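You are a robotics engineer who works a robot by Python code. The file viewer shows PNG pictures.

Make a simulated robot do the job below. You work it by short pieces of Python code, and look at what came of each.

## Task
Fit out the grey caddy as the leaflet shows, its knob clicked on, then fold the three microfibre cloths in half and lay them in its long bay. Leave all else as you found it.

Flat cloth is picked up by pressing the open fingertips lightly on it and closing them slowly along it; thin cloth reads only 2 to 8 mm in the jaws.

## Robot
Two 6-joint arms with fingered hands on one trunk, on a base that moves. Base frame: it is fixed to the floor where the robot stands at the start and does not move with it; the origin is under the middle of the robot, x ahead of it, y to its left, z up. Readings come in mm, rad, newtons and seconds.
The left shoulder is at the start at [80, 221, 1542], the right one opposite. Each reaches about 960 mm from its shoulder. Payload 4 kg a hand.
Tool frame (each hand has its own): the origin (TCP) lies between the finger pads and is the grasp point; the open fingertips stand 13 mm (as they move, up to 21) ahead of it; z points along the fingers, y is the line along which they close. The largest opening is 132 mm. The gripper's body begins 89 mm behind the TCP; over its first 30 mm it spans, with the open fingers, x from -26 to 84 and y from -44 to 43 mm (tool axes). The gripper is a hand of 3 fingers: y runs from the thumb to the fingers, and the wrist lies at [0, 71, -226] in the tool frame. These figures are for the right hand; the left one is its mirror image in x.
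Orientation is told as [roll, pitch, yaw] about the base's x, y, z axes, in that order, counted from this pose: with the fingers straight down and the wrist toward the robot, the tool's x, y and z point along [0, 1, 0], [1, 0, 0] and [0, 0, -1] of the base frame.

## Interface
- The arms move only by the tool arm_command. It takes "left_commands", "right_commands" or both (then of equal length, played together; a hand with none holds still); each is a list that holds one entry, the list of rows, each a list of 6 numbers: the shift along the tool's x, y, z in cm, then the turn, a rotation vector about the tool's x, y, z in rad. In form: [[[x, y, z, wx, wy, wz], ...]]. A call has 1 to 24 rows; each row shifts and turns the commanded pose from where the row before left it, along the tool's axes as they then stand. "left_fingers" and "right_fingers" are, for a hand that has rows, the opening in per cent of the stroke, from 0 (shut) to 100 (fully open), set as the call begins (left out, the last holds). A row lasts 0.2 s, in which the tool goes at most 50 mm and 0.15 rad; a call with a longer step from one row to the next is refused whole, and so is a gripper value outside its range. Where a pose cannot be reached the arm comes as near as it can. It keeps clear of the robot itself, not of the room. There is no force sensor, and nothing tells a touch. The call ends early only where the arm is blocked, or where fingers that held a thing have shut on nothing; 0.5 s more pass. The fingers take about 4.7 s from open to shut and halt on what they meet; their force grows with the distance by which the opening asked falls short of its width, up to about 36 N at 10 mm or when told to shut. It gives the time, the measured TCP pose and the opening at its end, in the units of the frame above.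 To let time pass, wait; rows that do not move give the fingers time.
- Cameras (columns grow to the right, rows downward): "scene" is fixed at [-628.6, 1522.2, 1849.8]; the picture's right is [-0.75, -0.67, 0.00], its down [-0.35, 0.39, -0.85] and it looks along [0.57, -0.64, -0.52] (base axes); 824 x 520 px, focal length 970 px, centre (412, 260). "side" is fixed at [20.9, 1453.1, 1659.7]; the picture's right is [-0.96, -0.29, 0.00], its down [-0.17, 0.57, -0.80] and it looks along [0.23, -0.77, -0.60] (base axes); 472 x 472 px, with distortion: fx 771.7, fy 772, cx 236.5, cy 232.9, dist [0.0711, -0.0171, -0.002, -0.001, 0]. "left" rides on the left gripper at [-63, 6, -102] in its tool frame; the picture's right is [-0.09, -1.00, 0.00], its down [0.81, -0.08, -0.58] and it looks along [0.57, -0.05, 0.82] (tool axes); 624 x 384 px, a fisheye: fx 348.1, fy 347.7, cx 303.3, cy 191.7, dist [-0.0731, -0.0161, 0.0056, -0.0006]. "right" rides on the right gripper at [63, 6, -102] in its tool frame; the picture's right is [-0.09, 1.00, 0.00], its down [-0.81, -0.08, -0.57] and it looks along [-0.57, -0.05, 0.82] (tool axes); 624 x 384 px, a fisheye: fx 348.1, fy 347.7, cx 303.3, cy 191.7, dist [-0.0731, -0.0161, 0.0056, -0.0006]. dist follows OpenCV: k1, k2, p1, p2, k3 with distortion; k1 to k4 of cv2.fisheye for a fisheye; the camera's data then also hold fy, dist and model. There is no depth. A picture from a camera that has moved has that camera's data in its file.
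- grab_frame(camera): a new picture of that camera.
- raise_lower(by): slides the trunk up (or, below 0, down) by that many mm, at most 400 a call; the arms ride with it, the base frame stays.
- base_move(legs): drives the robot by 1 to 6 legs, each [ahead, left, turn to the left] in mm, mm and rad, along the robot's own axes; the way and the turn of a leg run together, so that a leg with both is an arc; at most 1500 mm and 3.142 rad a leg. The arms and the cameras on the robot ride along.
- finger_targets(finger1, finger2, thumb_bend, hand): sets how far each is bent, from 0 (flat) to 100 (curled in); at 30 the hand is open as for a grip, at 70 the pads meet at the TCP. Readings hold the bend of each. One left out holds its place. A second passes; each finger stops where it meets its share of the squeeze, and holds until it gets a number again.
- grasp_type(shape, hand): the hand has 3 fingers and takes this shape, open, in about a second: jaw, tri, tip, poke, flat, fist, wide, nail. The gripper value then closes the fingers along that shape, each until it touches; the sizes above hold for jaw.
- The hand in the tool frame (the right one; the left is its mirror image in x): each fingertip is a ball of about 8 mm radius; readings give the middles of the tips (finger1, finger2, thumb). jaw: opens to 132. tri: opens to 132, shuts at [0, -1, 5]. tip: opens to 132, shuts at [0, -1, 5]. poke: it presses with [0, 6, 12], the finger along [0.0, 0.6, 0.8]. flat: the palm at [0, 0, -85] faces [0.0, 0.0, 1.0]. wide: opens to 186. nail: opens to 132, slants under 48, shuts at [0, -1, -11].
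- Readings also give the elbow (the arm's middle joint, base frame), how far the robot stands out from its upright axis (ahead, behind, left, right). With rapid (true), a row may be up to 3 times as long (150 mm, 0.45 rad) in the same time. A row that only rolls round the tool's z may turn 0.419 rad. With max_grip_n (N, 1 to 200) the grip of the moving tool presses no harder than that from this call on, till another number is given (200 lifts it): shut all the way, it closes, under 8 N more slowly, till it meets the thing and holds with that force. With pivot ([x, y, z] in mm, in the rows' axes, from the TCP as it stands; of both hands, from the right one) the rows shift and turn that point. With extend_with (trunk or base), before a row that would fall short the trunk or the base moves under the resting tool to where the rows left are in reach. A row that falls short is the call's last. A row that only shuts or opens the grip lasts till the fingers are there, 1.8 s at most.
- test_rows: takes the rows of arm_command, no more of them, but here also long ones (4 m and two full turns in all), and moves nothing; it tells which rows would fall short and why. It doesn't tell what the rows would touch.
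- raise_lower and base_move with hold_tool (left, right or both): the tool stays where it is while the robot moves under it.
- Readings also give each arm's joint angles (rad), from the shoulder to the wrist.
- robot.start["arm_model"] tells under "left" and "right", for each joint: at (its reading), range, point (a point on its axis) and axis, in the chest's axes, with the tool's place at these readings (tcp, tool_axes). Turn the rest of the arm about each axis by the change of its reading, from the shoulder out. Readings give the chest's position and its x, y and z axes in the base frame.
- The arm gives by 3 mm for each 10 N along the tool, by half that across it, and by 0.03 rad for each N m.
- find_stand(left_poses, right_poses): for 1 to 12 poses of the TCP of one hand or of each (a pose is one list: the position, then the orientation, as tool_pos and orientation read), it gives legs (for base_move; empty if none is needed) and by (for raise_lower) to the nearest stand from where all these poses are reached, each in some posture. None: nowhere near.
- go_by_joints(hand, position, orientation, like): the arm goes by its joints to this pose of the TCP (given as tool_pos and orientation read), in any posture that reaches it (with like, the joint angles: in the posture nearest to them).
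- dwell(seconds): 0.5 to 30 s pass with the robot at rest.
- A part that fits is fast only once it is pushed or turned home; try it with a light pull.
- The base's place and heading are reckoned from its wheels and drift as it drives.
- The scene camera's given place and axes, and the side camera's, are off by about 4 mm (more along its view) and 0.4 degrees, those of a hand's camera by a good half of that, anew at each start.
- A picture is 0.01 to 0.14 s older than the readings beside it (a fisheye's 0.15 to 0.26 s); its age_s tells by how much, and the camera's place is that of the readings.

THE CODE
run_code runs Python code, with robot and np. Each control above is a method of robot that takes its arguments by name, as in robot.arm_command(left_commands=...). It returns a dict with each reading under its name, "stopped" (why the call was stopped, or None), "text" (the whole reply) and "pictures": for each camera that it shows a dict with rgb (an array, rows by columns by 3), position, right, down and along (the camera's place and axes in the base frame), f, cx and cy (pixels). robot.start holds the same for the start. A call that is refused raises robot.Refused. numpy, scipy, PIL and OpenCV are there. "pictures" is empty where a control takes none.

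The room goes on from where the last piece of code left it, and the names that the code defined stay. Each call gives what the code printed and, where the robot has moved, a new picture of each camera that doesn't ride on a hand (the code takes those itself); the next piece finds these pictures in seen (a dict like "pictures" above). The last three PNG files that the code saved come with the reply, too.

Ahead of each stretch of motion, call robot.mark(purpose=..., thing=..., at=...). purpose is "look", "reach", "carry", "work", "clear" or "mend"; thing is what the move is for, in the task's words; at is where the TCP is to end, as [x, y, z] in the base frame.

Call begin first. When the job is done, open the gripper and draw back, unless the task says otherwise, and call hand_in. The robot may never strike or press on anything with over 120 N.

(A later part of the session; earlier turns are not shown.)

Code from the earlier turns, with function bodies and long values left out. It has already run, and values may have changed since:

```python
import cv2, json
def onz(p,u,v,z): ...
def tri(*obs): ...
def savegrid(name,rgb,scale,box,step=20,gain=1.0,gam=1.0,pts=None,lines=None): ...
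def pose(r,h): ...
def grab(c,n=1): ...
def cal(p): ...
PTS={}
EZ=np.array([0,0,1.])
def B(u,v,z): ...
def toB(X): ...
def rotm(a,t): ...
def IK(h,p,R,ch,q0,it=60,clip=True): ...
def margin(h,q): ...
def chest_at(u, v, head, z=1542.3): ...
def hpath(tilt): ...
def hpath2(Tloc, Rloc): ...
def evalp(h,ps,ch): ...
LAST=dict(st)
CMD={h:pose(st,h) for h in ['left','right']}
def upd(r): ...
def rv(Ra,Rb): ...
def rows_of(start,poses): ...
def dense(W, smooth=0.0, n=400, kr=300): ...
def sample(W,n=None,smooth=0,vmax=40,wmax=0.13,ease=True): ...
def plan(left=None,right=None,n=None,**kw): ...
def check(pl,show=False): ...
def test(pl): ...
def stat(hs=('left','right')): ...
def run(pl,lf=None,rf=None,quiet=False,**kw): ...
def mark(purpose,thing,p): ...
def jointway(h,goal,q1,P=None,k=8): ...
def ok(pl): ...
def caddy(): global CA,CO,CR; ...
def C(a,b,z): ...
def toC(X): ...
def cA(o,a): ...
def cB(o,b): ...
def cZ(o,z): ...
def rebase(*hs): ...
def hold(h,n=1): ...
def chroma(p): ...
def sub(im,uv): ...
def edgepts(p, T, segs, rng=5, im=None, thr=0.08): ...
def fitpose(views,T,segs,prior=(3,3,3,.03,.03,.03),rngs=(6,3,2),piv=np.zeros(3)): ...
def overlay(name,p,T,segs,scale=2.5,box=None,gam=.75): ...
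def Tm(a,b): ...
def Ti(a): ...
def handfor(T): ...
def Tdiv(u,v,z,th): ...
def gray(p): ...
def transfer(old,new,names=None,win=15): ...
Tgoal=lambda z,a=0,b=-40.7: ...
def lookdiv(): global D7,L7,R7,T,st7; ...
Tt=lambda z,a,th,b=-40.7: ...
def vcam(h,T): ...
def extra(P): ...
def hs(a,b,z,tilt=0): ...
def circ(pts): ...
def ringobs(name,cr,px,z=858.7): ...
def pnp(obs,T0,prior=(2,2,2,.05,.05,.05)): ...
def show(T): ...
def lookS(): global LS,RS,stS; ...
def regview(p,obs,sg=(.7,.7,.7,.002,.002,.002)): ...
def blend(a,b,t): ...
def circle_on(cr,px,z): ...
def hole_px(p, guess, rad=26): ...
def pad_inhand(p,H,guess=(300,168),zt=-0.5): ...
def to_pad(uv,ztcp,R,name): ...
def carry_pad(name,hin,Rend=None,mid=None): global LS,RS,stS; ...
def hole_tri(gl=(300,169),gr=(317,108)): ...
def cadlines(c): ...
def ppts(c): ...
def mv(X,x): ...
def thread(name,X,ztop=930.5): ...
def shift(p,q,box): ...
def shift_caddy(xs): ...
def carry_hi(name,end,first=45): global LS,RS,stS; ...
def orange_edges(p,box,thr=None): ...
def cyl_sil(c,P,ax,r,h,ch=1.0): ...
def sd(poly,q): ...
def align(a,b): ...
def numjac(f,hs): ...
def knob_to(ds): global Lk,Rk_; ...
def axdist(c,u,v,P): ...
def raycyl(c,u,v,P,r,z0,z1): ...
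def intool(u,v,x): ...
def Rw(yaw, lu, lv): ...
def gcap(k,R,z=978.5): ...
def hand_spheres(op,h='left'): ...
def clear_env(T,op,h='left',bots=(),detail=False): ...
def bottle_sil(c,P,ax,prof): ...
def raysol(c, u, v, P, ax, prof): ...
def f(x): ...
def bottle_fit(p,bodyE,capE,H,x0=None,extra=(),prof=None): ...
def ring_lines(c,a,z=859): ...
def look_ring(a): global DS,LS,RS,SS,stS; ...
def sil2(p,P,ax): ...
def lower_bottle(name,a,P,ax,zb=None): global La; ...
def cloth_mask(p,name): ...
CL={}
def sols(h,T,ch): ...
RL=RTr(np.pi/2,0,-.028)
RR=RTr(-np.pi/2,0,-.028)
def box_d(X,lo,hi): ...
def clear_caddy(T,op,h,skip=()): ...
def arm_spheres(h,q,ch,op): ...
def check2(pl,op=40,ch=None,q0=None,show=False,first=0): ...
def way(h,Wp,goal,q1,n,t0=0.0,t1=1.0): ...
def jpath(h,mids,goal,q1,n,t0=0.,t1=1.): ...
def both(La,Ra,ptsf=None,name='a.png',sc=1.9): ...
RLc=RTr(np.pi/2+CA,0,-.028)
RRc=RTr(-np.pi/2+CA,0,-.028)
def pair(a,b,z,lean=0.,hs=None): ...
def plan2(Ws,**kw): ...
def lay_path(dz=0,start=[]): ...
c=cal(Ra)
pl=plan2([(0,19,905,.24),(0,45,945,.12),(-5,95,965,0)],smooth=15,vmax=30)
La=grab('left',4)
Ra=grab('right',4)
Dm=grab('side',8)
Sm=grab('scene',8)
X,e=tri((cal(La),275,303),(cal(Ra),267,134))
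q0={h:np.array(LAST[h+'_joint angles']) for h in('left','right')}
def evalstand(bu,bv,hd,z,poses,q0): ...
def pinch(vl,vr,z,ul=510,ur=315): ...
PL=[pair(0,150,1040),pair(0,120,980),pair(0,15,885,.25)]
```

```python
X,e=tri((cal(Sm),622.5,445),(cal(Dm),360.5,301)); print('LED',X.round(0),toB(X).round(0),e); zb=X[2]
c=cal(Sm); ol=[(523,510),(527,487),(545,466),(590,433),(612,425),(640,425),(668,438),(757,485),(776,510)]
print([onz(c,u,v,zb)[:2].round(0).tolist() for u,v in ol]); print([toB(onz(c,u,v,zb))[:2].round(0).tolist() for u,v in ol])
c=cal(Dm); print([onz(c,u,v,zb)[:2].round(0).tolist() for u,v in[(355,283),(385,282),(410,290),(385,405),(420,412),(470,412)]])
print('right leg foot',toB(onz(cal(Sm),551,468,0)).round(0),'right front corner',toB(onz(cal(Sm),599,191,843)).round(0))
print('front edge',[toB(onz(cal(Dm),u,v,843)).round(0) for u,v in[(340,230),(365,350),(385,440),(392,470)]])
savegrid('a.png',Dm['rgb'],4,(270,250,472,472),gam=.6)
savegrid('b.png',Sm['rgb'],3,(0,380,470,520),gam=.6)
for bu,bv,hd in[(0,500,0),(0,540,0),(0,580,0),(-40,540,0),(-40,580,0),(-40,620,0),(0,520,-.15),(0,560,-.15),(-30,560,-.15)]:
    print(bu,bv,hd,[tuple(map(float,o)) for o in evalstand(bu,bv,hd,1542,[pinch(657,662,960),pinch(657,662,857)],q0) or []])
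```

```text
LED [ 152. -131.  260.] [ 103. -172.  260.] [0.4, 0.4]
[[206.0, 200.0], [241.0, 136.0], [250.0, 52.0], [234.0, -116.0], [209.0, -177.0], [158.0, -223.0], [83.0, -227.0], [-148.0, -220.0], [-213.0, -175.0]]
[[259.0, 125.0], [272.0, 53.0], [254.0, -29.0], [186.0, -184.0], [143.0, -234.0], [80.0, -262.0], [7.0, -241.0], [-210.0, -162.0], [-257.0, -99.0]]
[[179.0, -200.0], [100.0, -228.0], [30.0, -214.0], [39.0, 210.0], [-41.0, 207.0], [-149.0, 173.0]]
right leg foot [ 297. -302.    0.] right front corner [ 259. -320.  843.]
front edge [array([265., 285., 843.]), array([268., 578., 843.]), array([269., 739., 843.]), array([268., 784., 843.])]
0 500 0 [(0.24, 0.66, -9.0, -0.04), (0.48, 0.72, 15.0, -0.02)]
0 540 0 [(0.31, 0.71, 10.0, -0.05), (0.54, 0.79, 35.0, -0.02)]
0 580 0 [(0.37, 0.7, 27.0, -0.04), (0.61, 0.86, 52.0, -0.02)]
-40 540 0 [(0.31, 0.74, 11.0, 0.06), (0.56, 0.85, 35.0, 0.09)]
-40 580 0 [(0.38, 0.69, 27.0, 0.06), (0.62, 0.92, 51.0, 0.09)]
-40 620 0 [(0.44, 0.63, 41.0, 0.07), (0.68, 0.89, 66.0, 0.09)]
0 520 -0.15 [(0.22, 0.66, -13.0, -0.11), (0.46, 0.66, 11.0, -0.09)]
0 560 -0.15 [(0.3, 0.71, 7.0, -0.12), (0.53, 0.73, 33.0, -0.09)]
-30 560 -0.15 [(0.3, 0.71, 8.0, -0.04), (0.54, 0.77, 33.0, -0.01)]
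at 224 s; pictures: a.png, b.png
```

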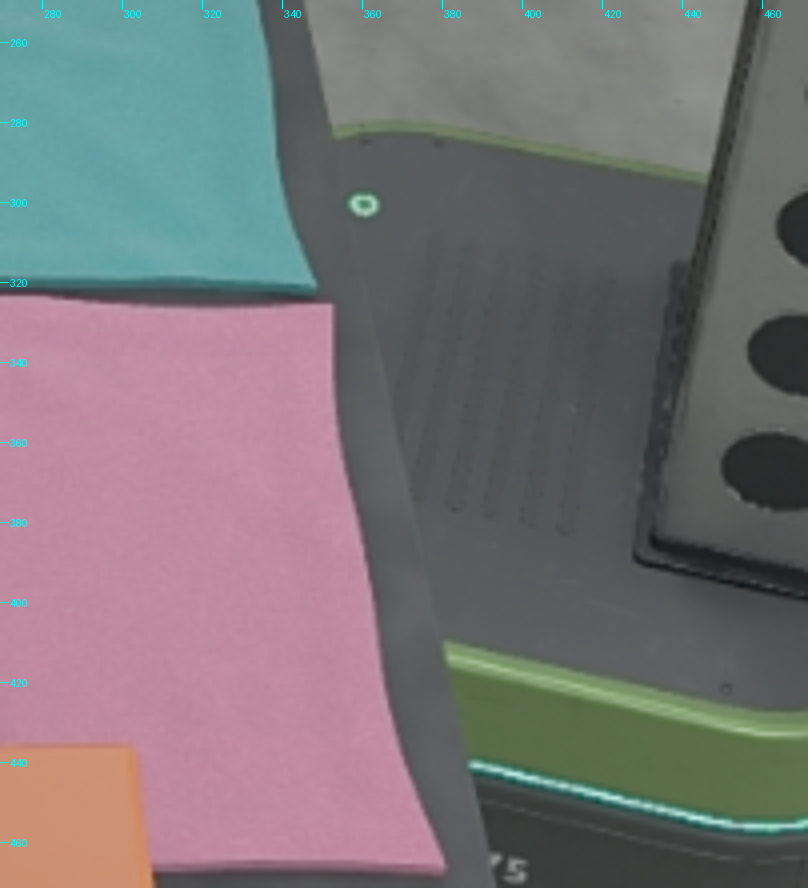

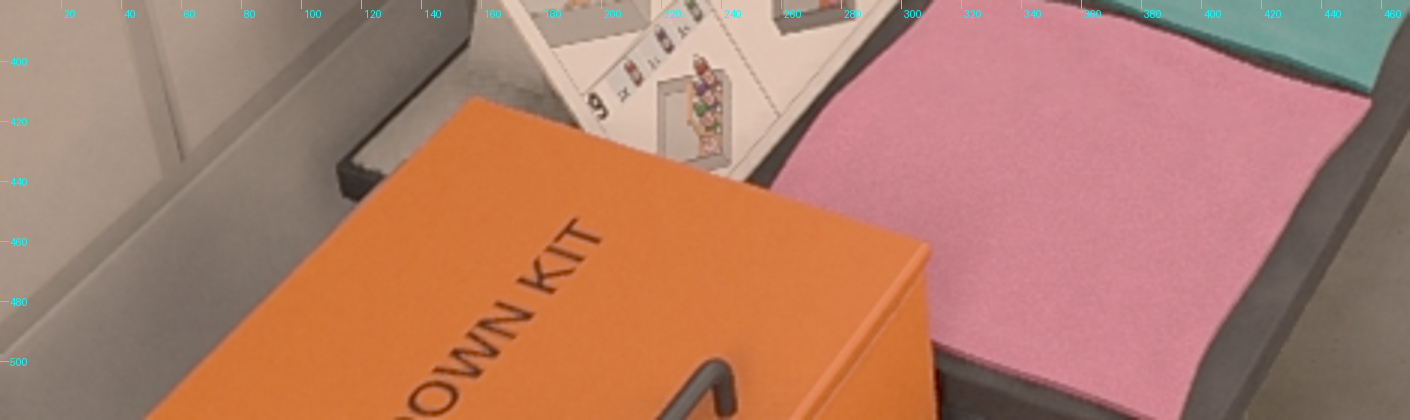

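```python
def drive(bu,bv):
    x,y,hd=LAST['robot x, y, heading']; d=B(bu,bv,0)[:2]-[x,y]; c_,s_=np.cos(hd),np.sin(hd)
    old={h:pose(LAST,h) for h in('left','right')}
    r=upd(robot.base_move(legs=[[float(c_*d[0]+s_*d[1]),float(-s_*d[0]+c_*d[1]),0.0]]))
    x2,y2,hd2=LAST['robot x, y, heading']; Q=rotm(EZ,hd2-hd)
    for h in('left','right'): CMD[h]=(Q@(CMD[h][0]-[x,y,0])+[x2,y2,0],Q@CMD[h][1])
    print('base',toB(np.array([x2,y2,0])).round(1),hd2,r['stopped']); stat()
mark('reach','teal cloth',B(507,389,858)); drive(-20,320)
l,r_=pinch(389,398,900,507,312)
pl=plan(left=[(l[0]+B(0,-45,45),RL),l],right=[(r_[0]+B(0,-50,45),RR),r_],smooth=25,vmax=36); check2(pl)
if ok(pl):
    run(pl,lf=31,rf=31)
    La=grab('left',4); Ra=grab('right',4); both(La,Ra,[B(u,v,846.5) for u,v in CL['teal'][::25]])
```

```text
base [-22.9 318.8   0. ] 0.003 None
left at [509.2 245.4 964.1] err [-1.9 -6.  -1.1] rot err [-0.     0.007 -0.005] open 27.0 q [-0.14  0.13  1.61  0.59 -1.41  2.06]
right at [314.4 228.  964.2] err [-1.9 -5.  -1. ] rot err [-0.002 -0.002 -0.008] open 25.8 q [-0.57 -0.11  1.87  0.65 -1.58  1.86]
t 226.2 chest [-117.1, 290.9, 1542.3] stopped None
arm-arm 39 at row 6 of 7
left margin 0.49 max dq 0.07 end [ 0.2   0.02  1.54  0.67 -1.49  1.66] {} wall/leaf 43
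right margin 0.46 max dq 0.10 end [-0.97  0.1   1.45  0.56 -1.16  2.1 ] {} wall/leaf 211
left at [505.  386.6 899.1] err [-2.  -2.4 -0.9] rot err [-0.004  0.009 -0.006] open 41.0 q [ 0.18  0.02  1.54  0.67 -1.49  1.67]
right at [311.2 395.2 899. ] err [-0.8 -2.8 -1. ] rot err [-0.    -0.002 -0.004] open 40.2 q [-0.97  0.08  1.48  0.56 -1.16  2.1 ]
t 228.8 chest [-118.8, 296.0, 1542.3] stopped None
at 229 s; pictures: scene, side, a.png
```

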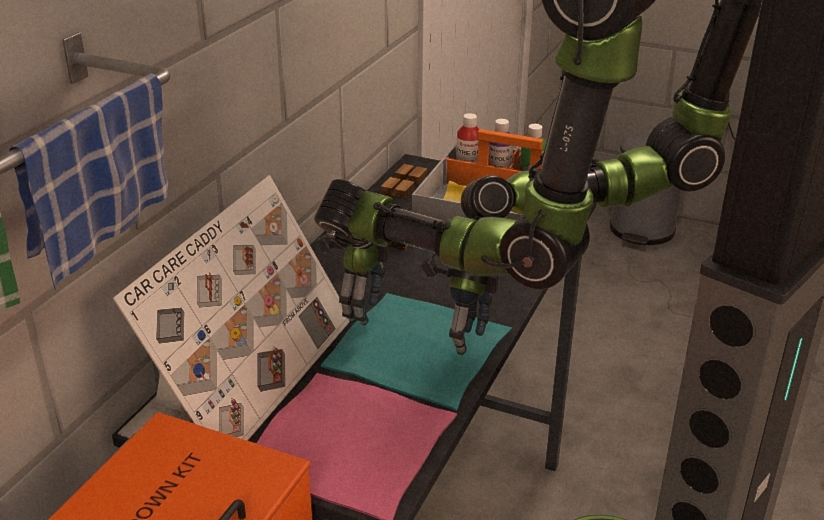

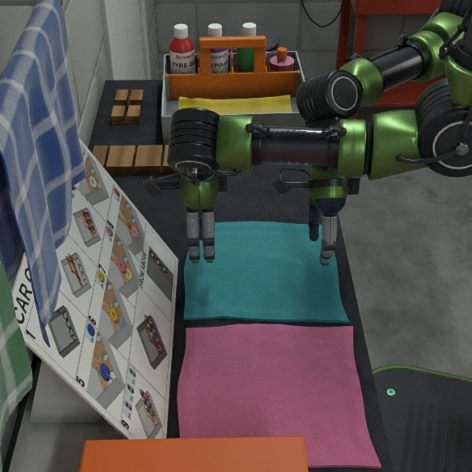

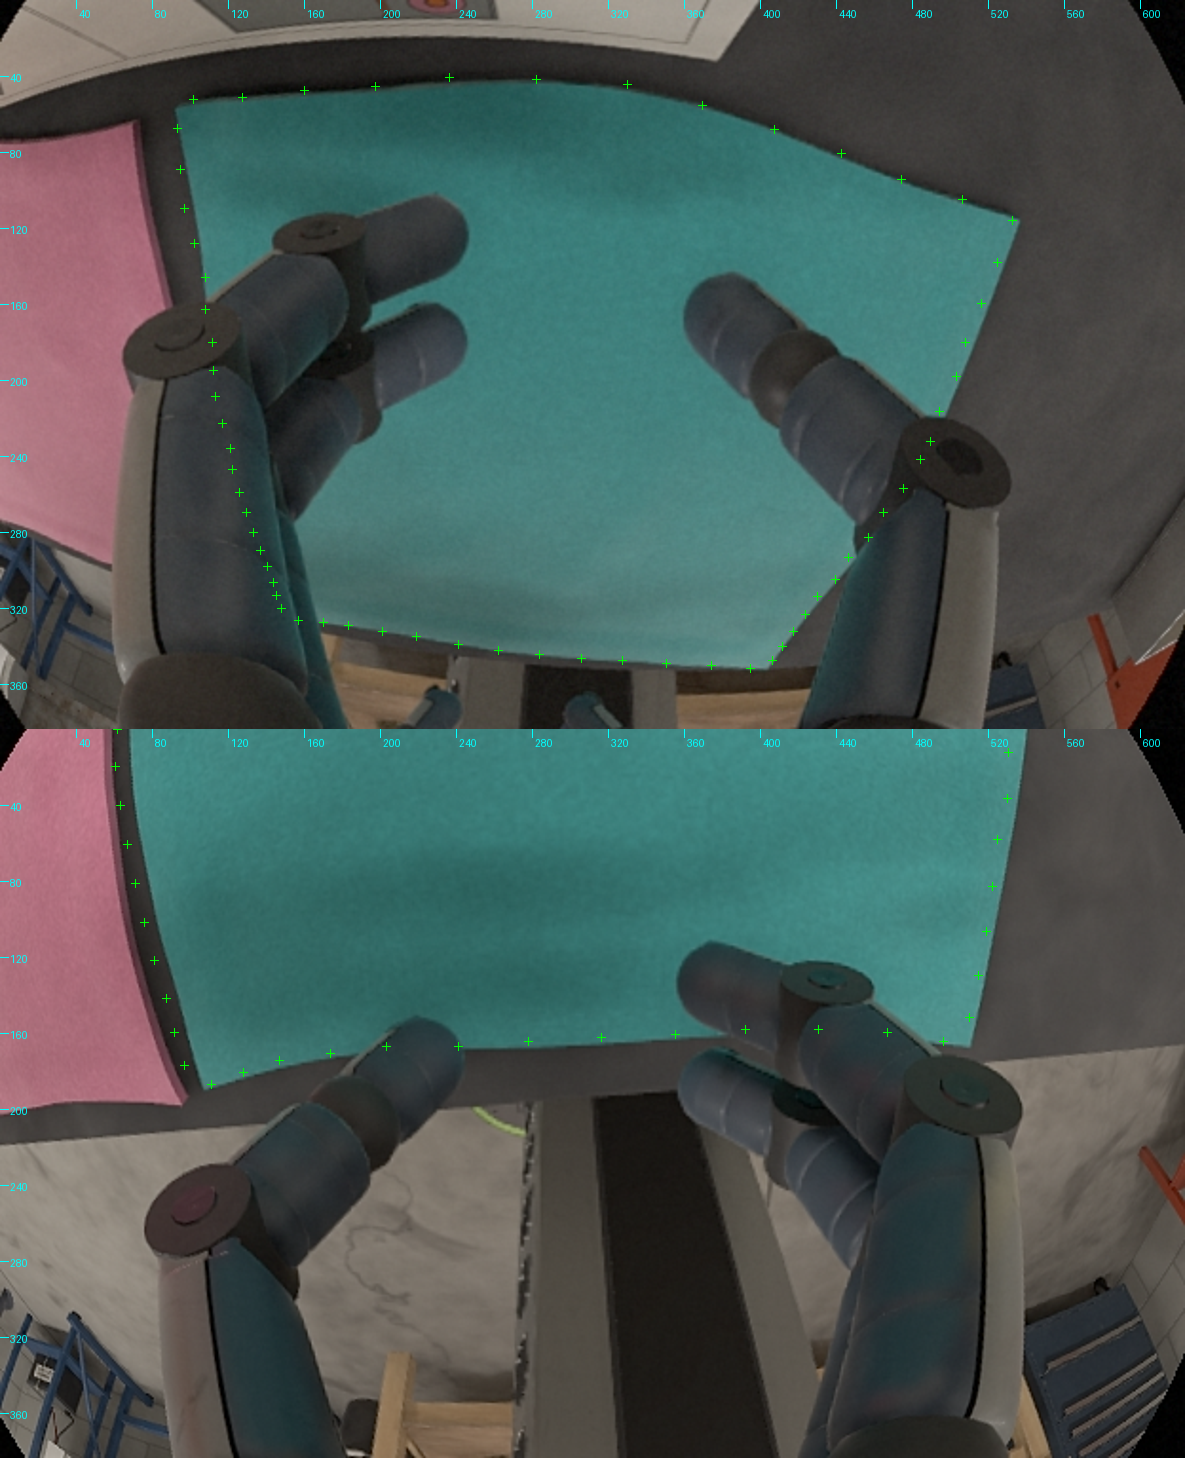

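```python
def cloth_edges(p,nm,u0):
    hsv=cv2.cvtColor(np.uint8(np.clip(p['rgb'],0,255)),cv2.COLOR_RGB2HSV).astype(int); h,s,v=hsv[...,0],hsv[...,1],hsv[...,2]
    lo,hi={'yellow':(19,36),'teal':(75,98),'pink':(160,179)}[nm]
    m=((h>=lo)&(h<=hi)&(s>70)&(v>75)).astype(np.uint8); m=cv2.morphologyEx(m,cv2.MORPH_OPEN,np.ones((3,3)))
    cs,_=cv2.findContours(m,cv2.RETR_EXTERNAL,cv2.CHAIN_APPROX_NONE); q=np.vstack([c_[:,0] for c_ in cs if len(c_)>80]).astype(float)
    Q=np.array([toB(onz(cal(p),a,b,846.5))[:2] for a,b in q]); w=Q[np.abs(Q[:,0]-u0)<3]
    return w[:,1].min(),w[:,1].max(),Q
def fixcmd():
    for h,e in(('left',B(-.7,.1,0)),('right',B(.6,0,0))):
        p,R=pose(LAST,h); d=p-e-CMD[h][0]; d[2]=0; w=R@rv(CMD[h][1],R)
        CMD[h]=(CMD[h][0]+d,rotm(EZ,w[2])@CMD[h][1])
fixcmd()
eL=cloth_edges(La,'teal',505); eR=cloth_edges(Ra,'teal',311); print(eL[:2],eR[:2])
vl=np.mean(eL[:2]); vr=np.mean(eR[:2]); print(vl,vr)
w=eL[2][np.abs(eL[2][:,1]-vl)<4]; print('far edge u',w[:,0].max()); w=eR[2][np.abs(eR[2][:,1]-vr)<4]; print('near edge u',w[:,0].min())
```

```text
(np.float64(256.1420873070232), np.float64(501.089704221501)) (np.float64(264.92874041364206), np.float64(510.39787911109363))
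378.61589576426206 387.6633097623678
far edge u 528.6214226563646
near edge u 284.0129209857613
at 229 s; pictures: none, as the robot has not moved
```

```python
def do_pinch(name,vl,vr,ul,ur,zl=856.6,zr=857.8):
    pl=plan(left=[(B(ul+.7,vl,zl),RL)],right=[(B(ur-.6,vr,zr),RR)],vmax=18)
    pl={h:ps[:-1]+[blend(ps[-2],ps[-1],.75),ps[-1]] for h,ps in pl.items()}
    mark('reach',name,pl['left'][-1][0]); run(pl)
    mark('work',name,pl['left'][-1][0]); run({h:[CMD[h]]*2 for h in('left','right')},lf=0,rf=0,max_grip_n=20); print(LAST['left_fingertips'],LAST['right_fingertips'])
    global La,Ra
    La=grab('left',4); Ra=grab('right',4); both(La,Ra)
do_pinch('teal cloth',vl+7,vr+7,507,311.5)
```

```text
left at [507.2 385.3 857.2] err [-0.5 -0.3  0.6] rot err [-0.005  0.005 -0.002] open 41.5 q [ 0.18  0.04  1.39  0.68 -1.38  1.59]
right at [311.8 394.4 857.7] err [ 0.9 -0.2 -0.1] rot err [ 0.002 -0.003 -0.004] open 40.5 q [-0.97  0.1   1.32  0.6  -1.06  2.02]
t 230.4 chest [-119.5, 295.6, 1542.4] stopped None
left at [506.7 385.  855.9] err [-1.  -0.6 -0.7] rot err [-0.004  0.007 -0.003] open 10.2 q [ 0.18  0.04  1.39  0.68 -1.38  1.59]
right at [312.4 393.3 857.3] err [ 1.5 -1.4 -0.5] rot err [-0.005 -0.003 -0.002] open 0.0 q [-0.97  0.1   1.32  0.59 -1.06  2.02]
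t 233.5 chest [-118.9, 295.4, 1542.3] stopped None
[[-11.4, -0.5, 2.0], [12.5, -1.3, 2.1], [-0.1, -17.8, 1.9]] [[11.9, 6.3, 5.2], [-12.6, 6.8, 5.9], [0.3, -6.9, 3.5]]
at 234 s; pictures: scene, side, a.png
```

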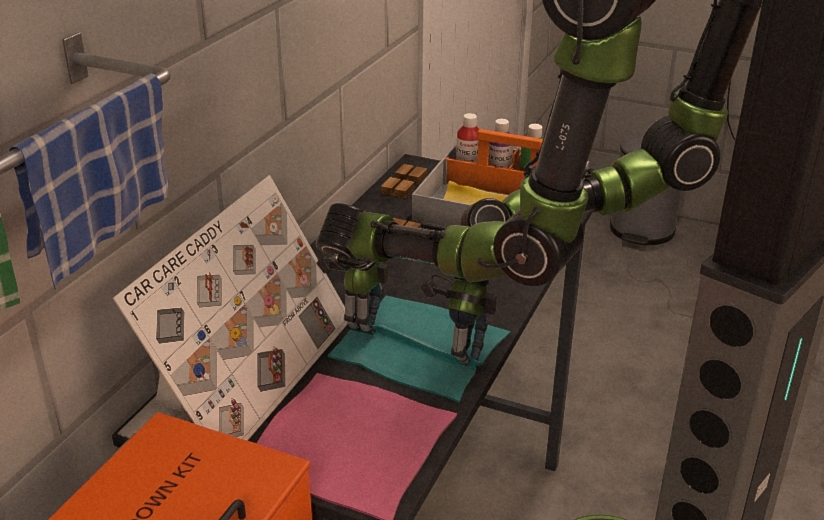

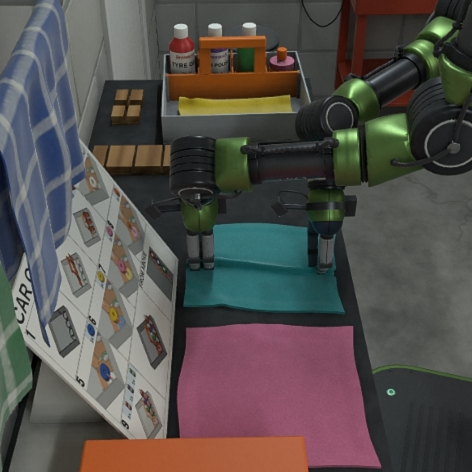

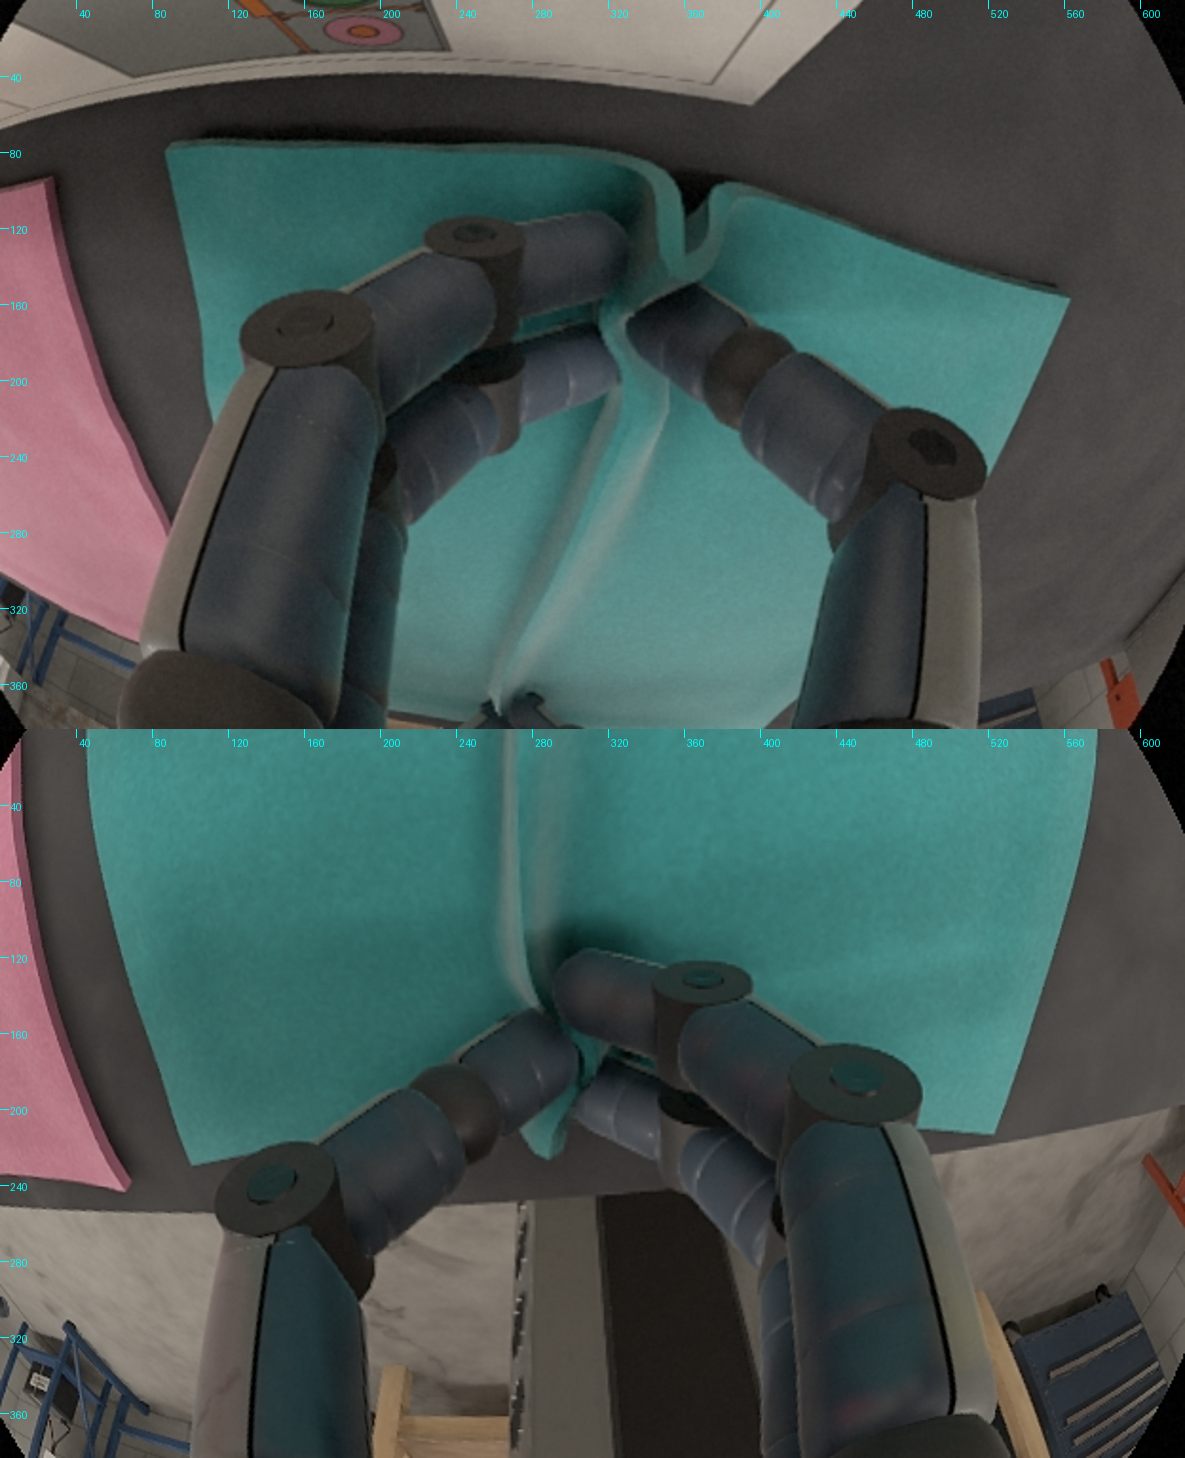

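```python
eL2=cloth_edges(La,'teal',520); eR2=cloth_edges(Ra,'teal',345); print(eL2[:2],eR2[:2])
for e in (eL,eR): 
    u0=520 if e is eL else 345; w=e[2][np.abs(e[2][:,0]-u0)<3]; print(w[:,1].min(),w[:,1].max())
Sm=grab('scene',8)
savegrid('a.png',Ra['rgb'],7,(220,90,380,250),gam=.6); savegrid('b.png',Sm['rgb'],10,(420,300,520,400),gam=.6); savegrid('c.png',La['rgb'],10,(220,320,320,384),gam=.6)
```

```text
(np.float64(263.92717324231177), np.float64(471.4013795638103)) (np.float64(269.18642052594095), np.float64(488.32842555624626))
255.89463403198394 501.7328299671462
260.8512726855644 508.63031497403296
at 234 s; pictures: a.png, b.png, c.png
```

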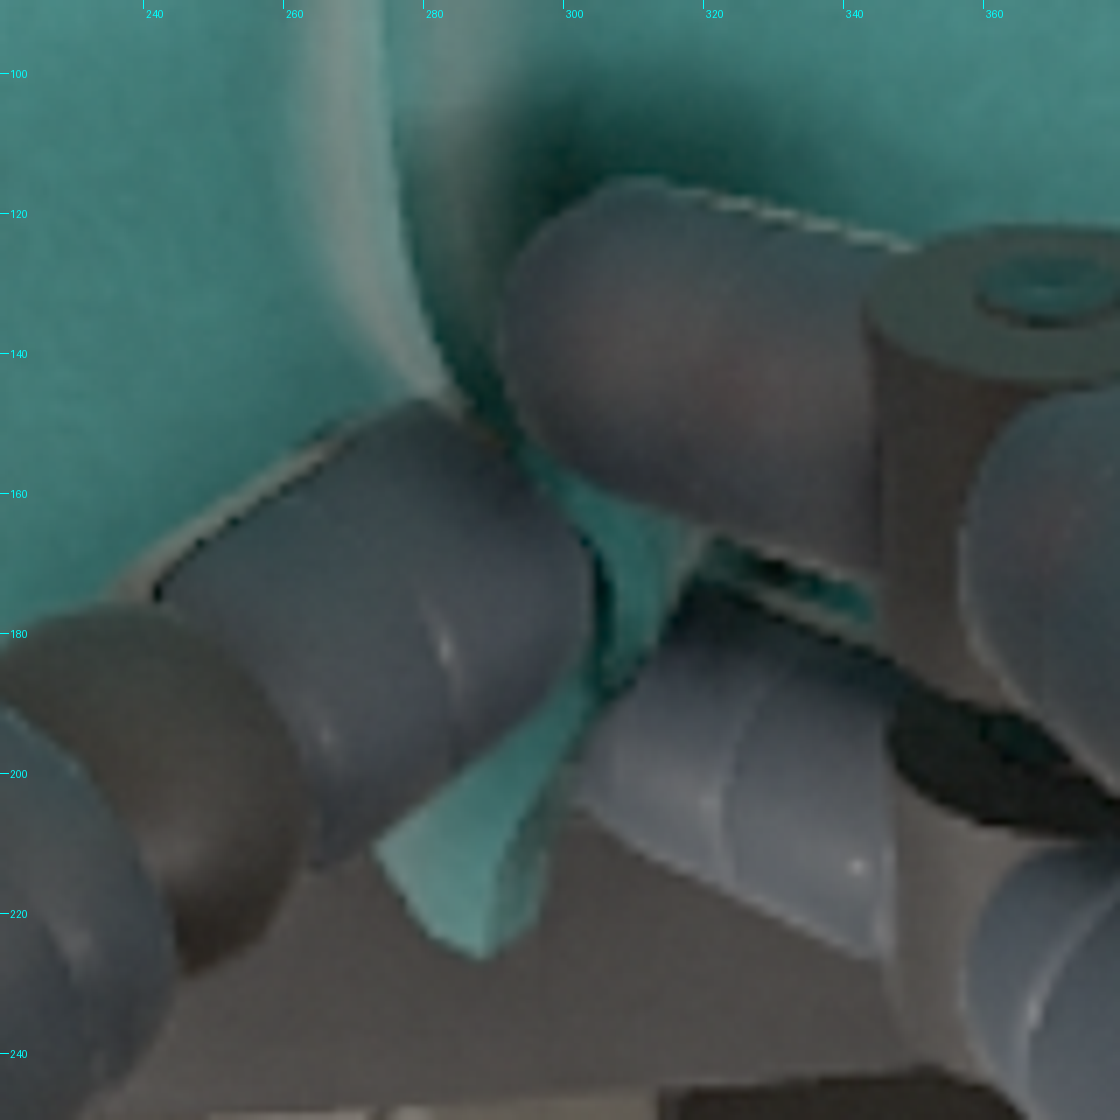

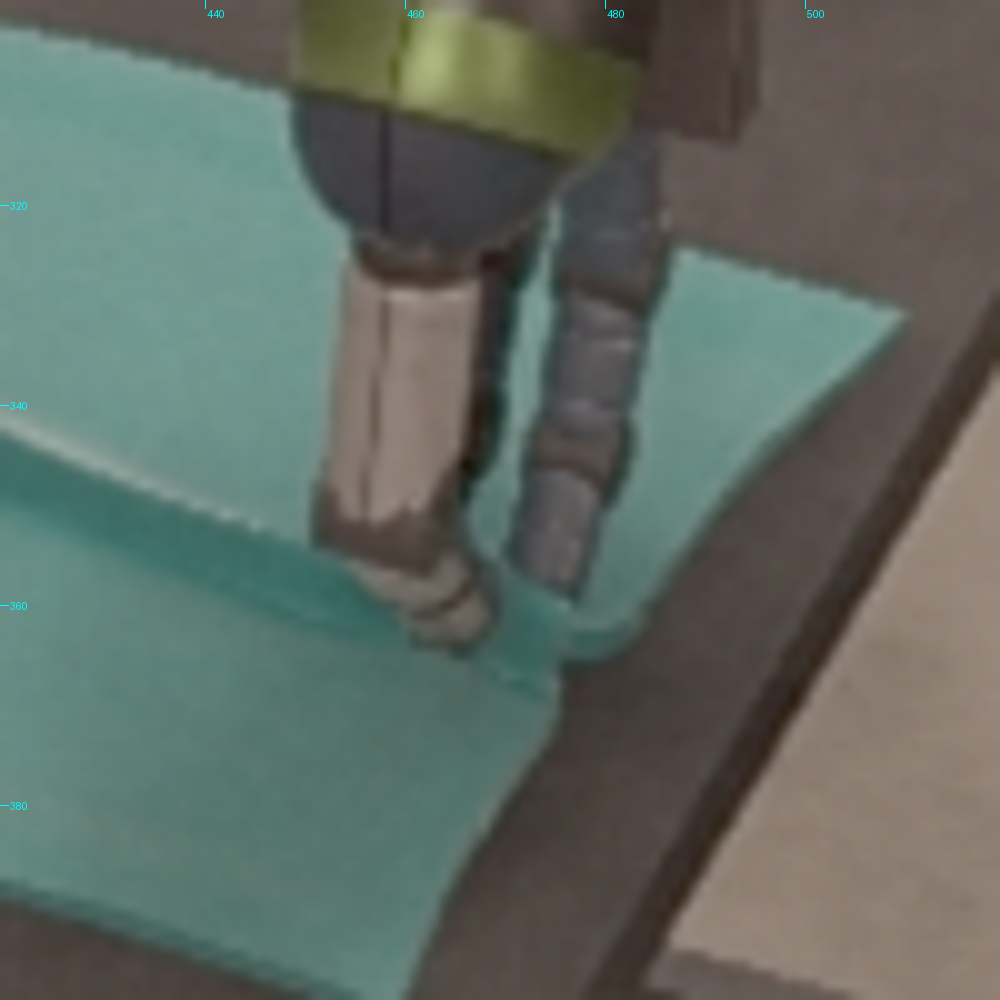

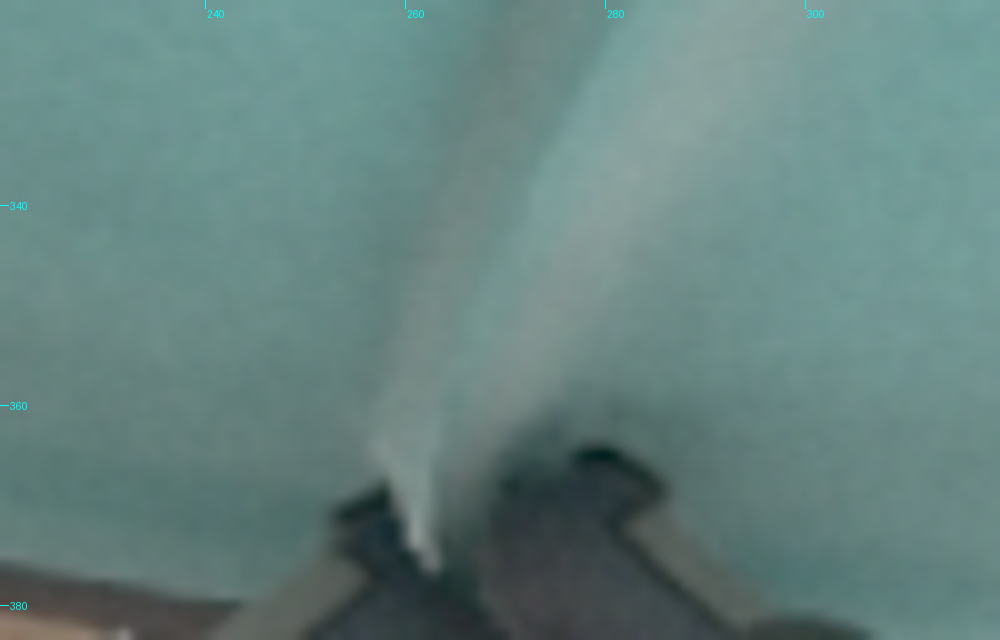

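```python
pl={h:[(CMD[h][0]+[0,0,d],CMD[h][1]) for d in (6,16,28,35)] for h in('left','right')}
mark('carry','teal cloth',pair(0,15,885)[0][0]); run(pl); print(LAST['left_fingertips'],LAST['right_fingertips'])
La=grab('left',4); Ra=grab('right',4); Sm=grab('scene',8)
savegrid('a.png',Ra['rgb'],5,(180,60,420,260),gam=.6); savegrid('b.png',Sm['rgb'],6,(330,270,530,410),gam=.6)
```

```text
left at [507.2 385.5 890.5] err [-0.5 -0.1 -1.1] rot err [-0.004  0.007 -0.001] open 8.8 q [ 0.18  0.02  1.51  0.67 -1.46  1.66]
right at [311.8 393.8 891.7] err [ 0.9 -0.9 -1.1] rot err [-0.003 -0.003 -0.004] open 0.0 q [-0.97  0.08  1.45  0.56 -1.15  2.09]
t 235.0 chest [-118.6, 296.0, 1542.3] stopped None
[[-12.2, -0.9, 2.7], [12.5, -1.3, 2.1], [-0.1, -17.8, 1.9]] [[11.9, 6.3, 5.2], [-12.8, 6.2, 5.8], [0.3, -6.9, 3.5]]
at 235 s; pictures: scene, side, a.png, b.png
```

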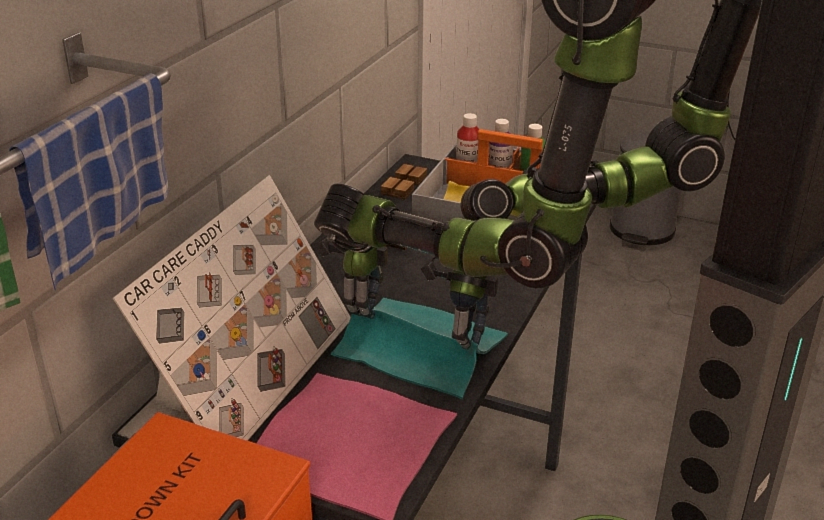

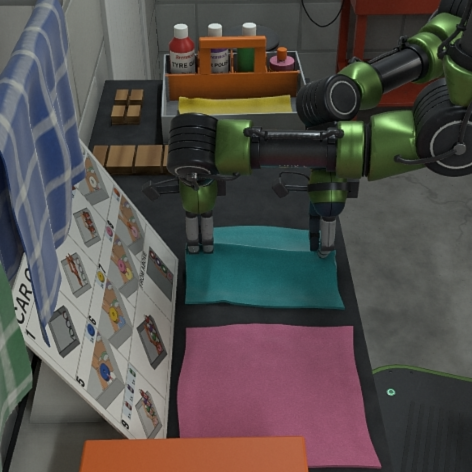

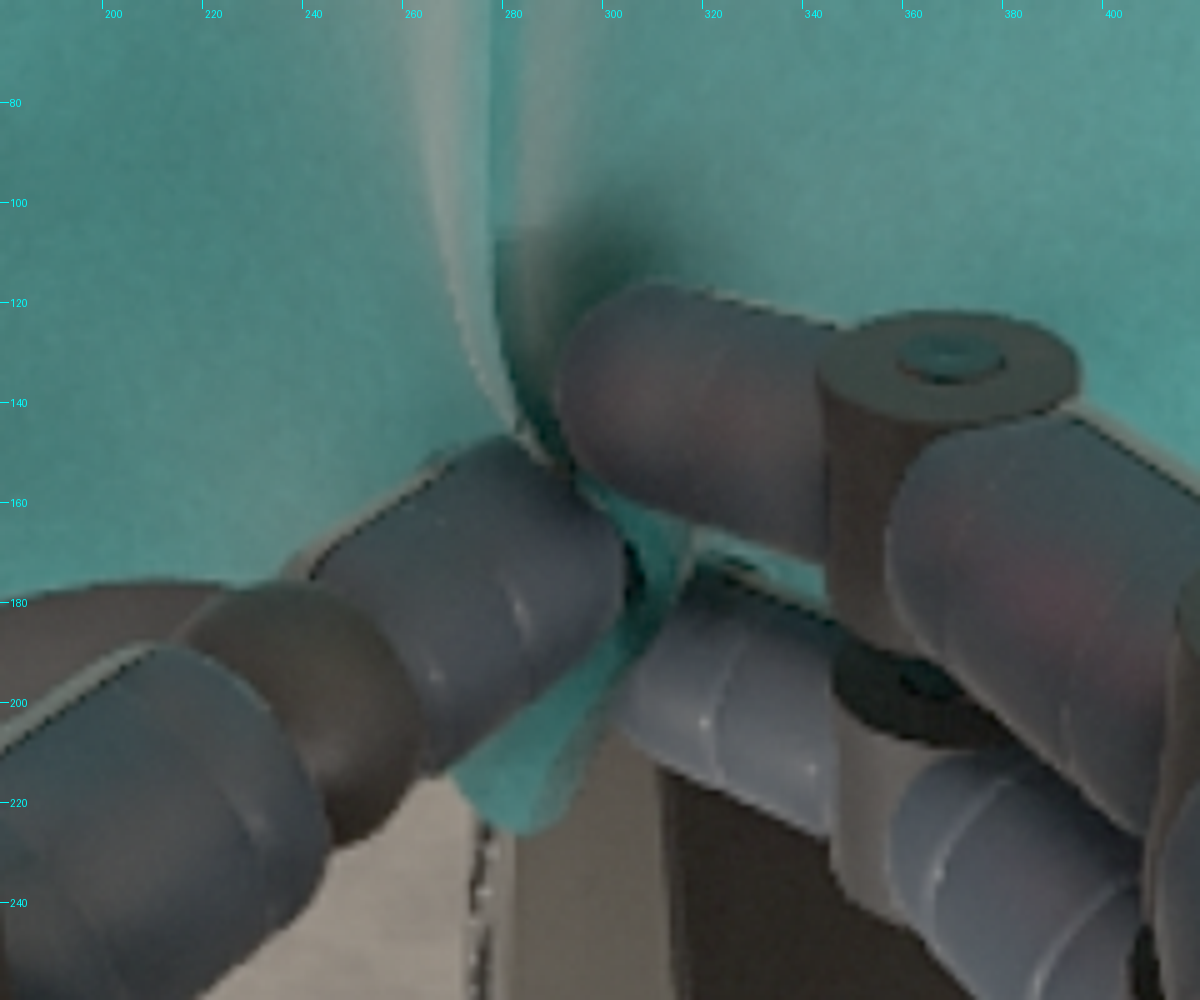

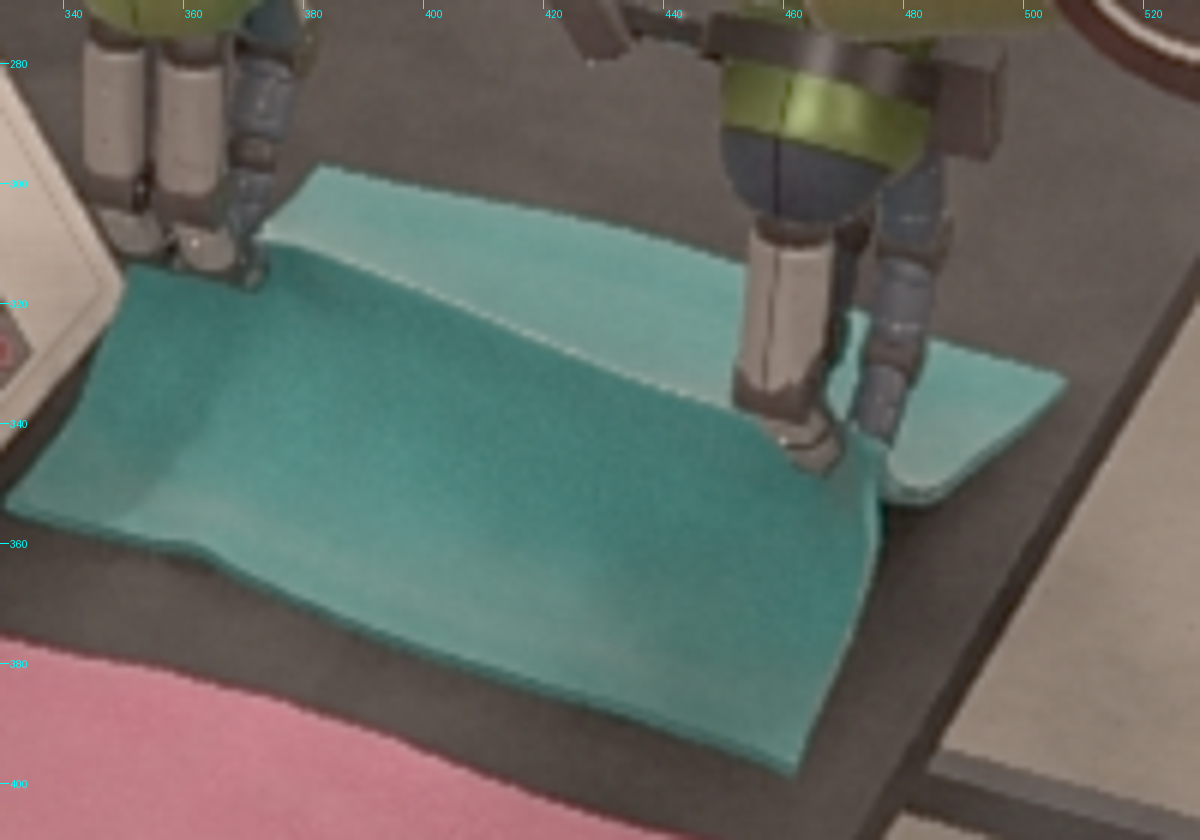

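```python
POL=np.array([0,-9.3,0]); POR=np.array([0,-.3,0]); HS=97.5; DC=np.zeros(3)
def pair(a,b,z,lean=0.,hs=None):
    hs=HS if hs is None else hs; Q=rotm(CR[:,0],-lean); l,r=Q@RLc,Q@RRc
    return (C(a+hs,b,z)+DC-l@POL,l),(C(a-hs,b,z)+DC-r@POR,r)
m=toC((CMD['left'][0]+CMD['left'][1]@POL+CMD['right'][0]+CMD['right'][1]@POR)/2); print(m)
sh=CR.T@B(0,240,0)
pl=plan2([(m[0],m[1]-14,950),(sh[0]-6,sh[1]+250,1008)],smooth=20,vmax=26); check2(pl,op=5)
if ok(pl):
    run(pl); drive(-20,80)
    robot.dwell(seconds=.5) if False else None
    La=grab('left',3); Ra=grab('right',3); Sm=grab('scene',6)
    both(La,Ra,[PTS[k] for k in['cNL','cNR','cFR','cFL']]+[C(150.7,-39.6,909),C(-150.7,-39.6,909)]); savegrid('b.png',Sm['rgb'],5,(380,130,620,330),gam=.75)
```

```text
[-15.354 560.187 892.066]
arm-arm 46 at row 0 of 7
left margin 0.39 max dq 0.08 end [ 0.05  0.11  1.75  0.63 -1.62  1.98] {} wall/leaf 45
right margin 0.44 max dq 0.09 end [-0.76  0.03  1.85  0.61 -1.57  2.08] {} wall/leaf 215
left at [ 525.4  328.1 1007.2] err [ 0.  -0.1 -1.1] rot err [-0.004  0.01  -0.001] open 8.5 q [ 0.05  0.1   1.76  0.64 -1.63  1.99]
right at [ 330.5  312.4 1006.6] err [-0.2 -0.2 -1.4] rot err [ 0.    -0.002 -0.005] open 0.0 q [-0.76  0.02  1.86  0.6  -1.56  2.08]
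t 236.8 chest [-118.2, 295.4, 1542.3] stopped None
base [-22.   65.8   0. ] -0.002 None
left at [ 524.    78.1 1007.2] err [-2.3  6.3 -1.1] rot err [-0.005  0.009  0.002] open 8.5 q [ 0.05  0.1   1.76  0.64 -1.63  1.98]
right at [ 329.5   62.7 1007.1] err [-2.1  5.5 -0.9] rot err [-0.003 -0.002 -0.002] open 0.0 q [-0.76  0.02  1.86  0.6  -1.56  2.09]
t 239.6 chest [-41.5, 59.1, 1542.3] stopped None
at 240 s; pictures: scene, side, a.png, b.png
```

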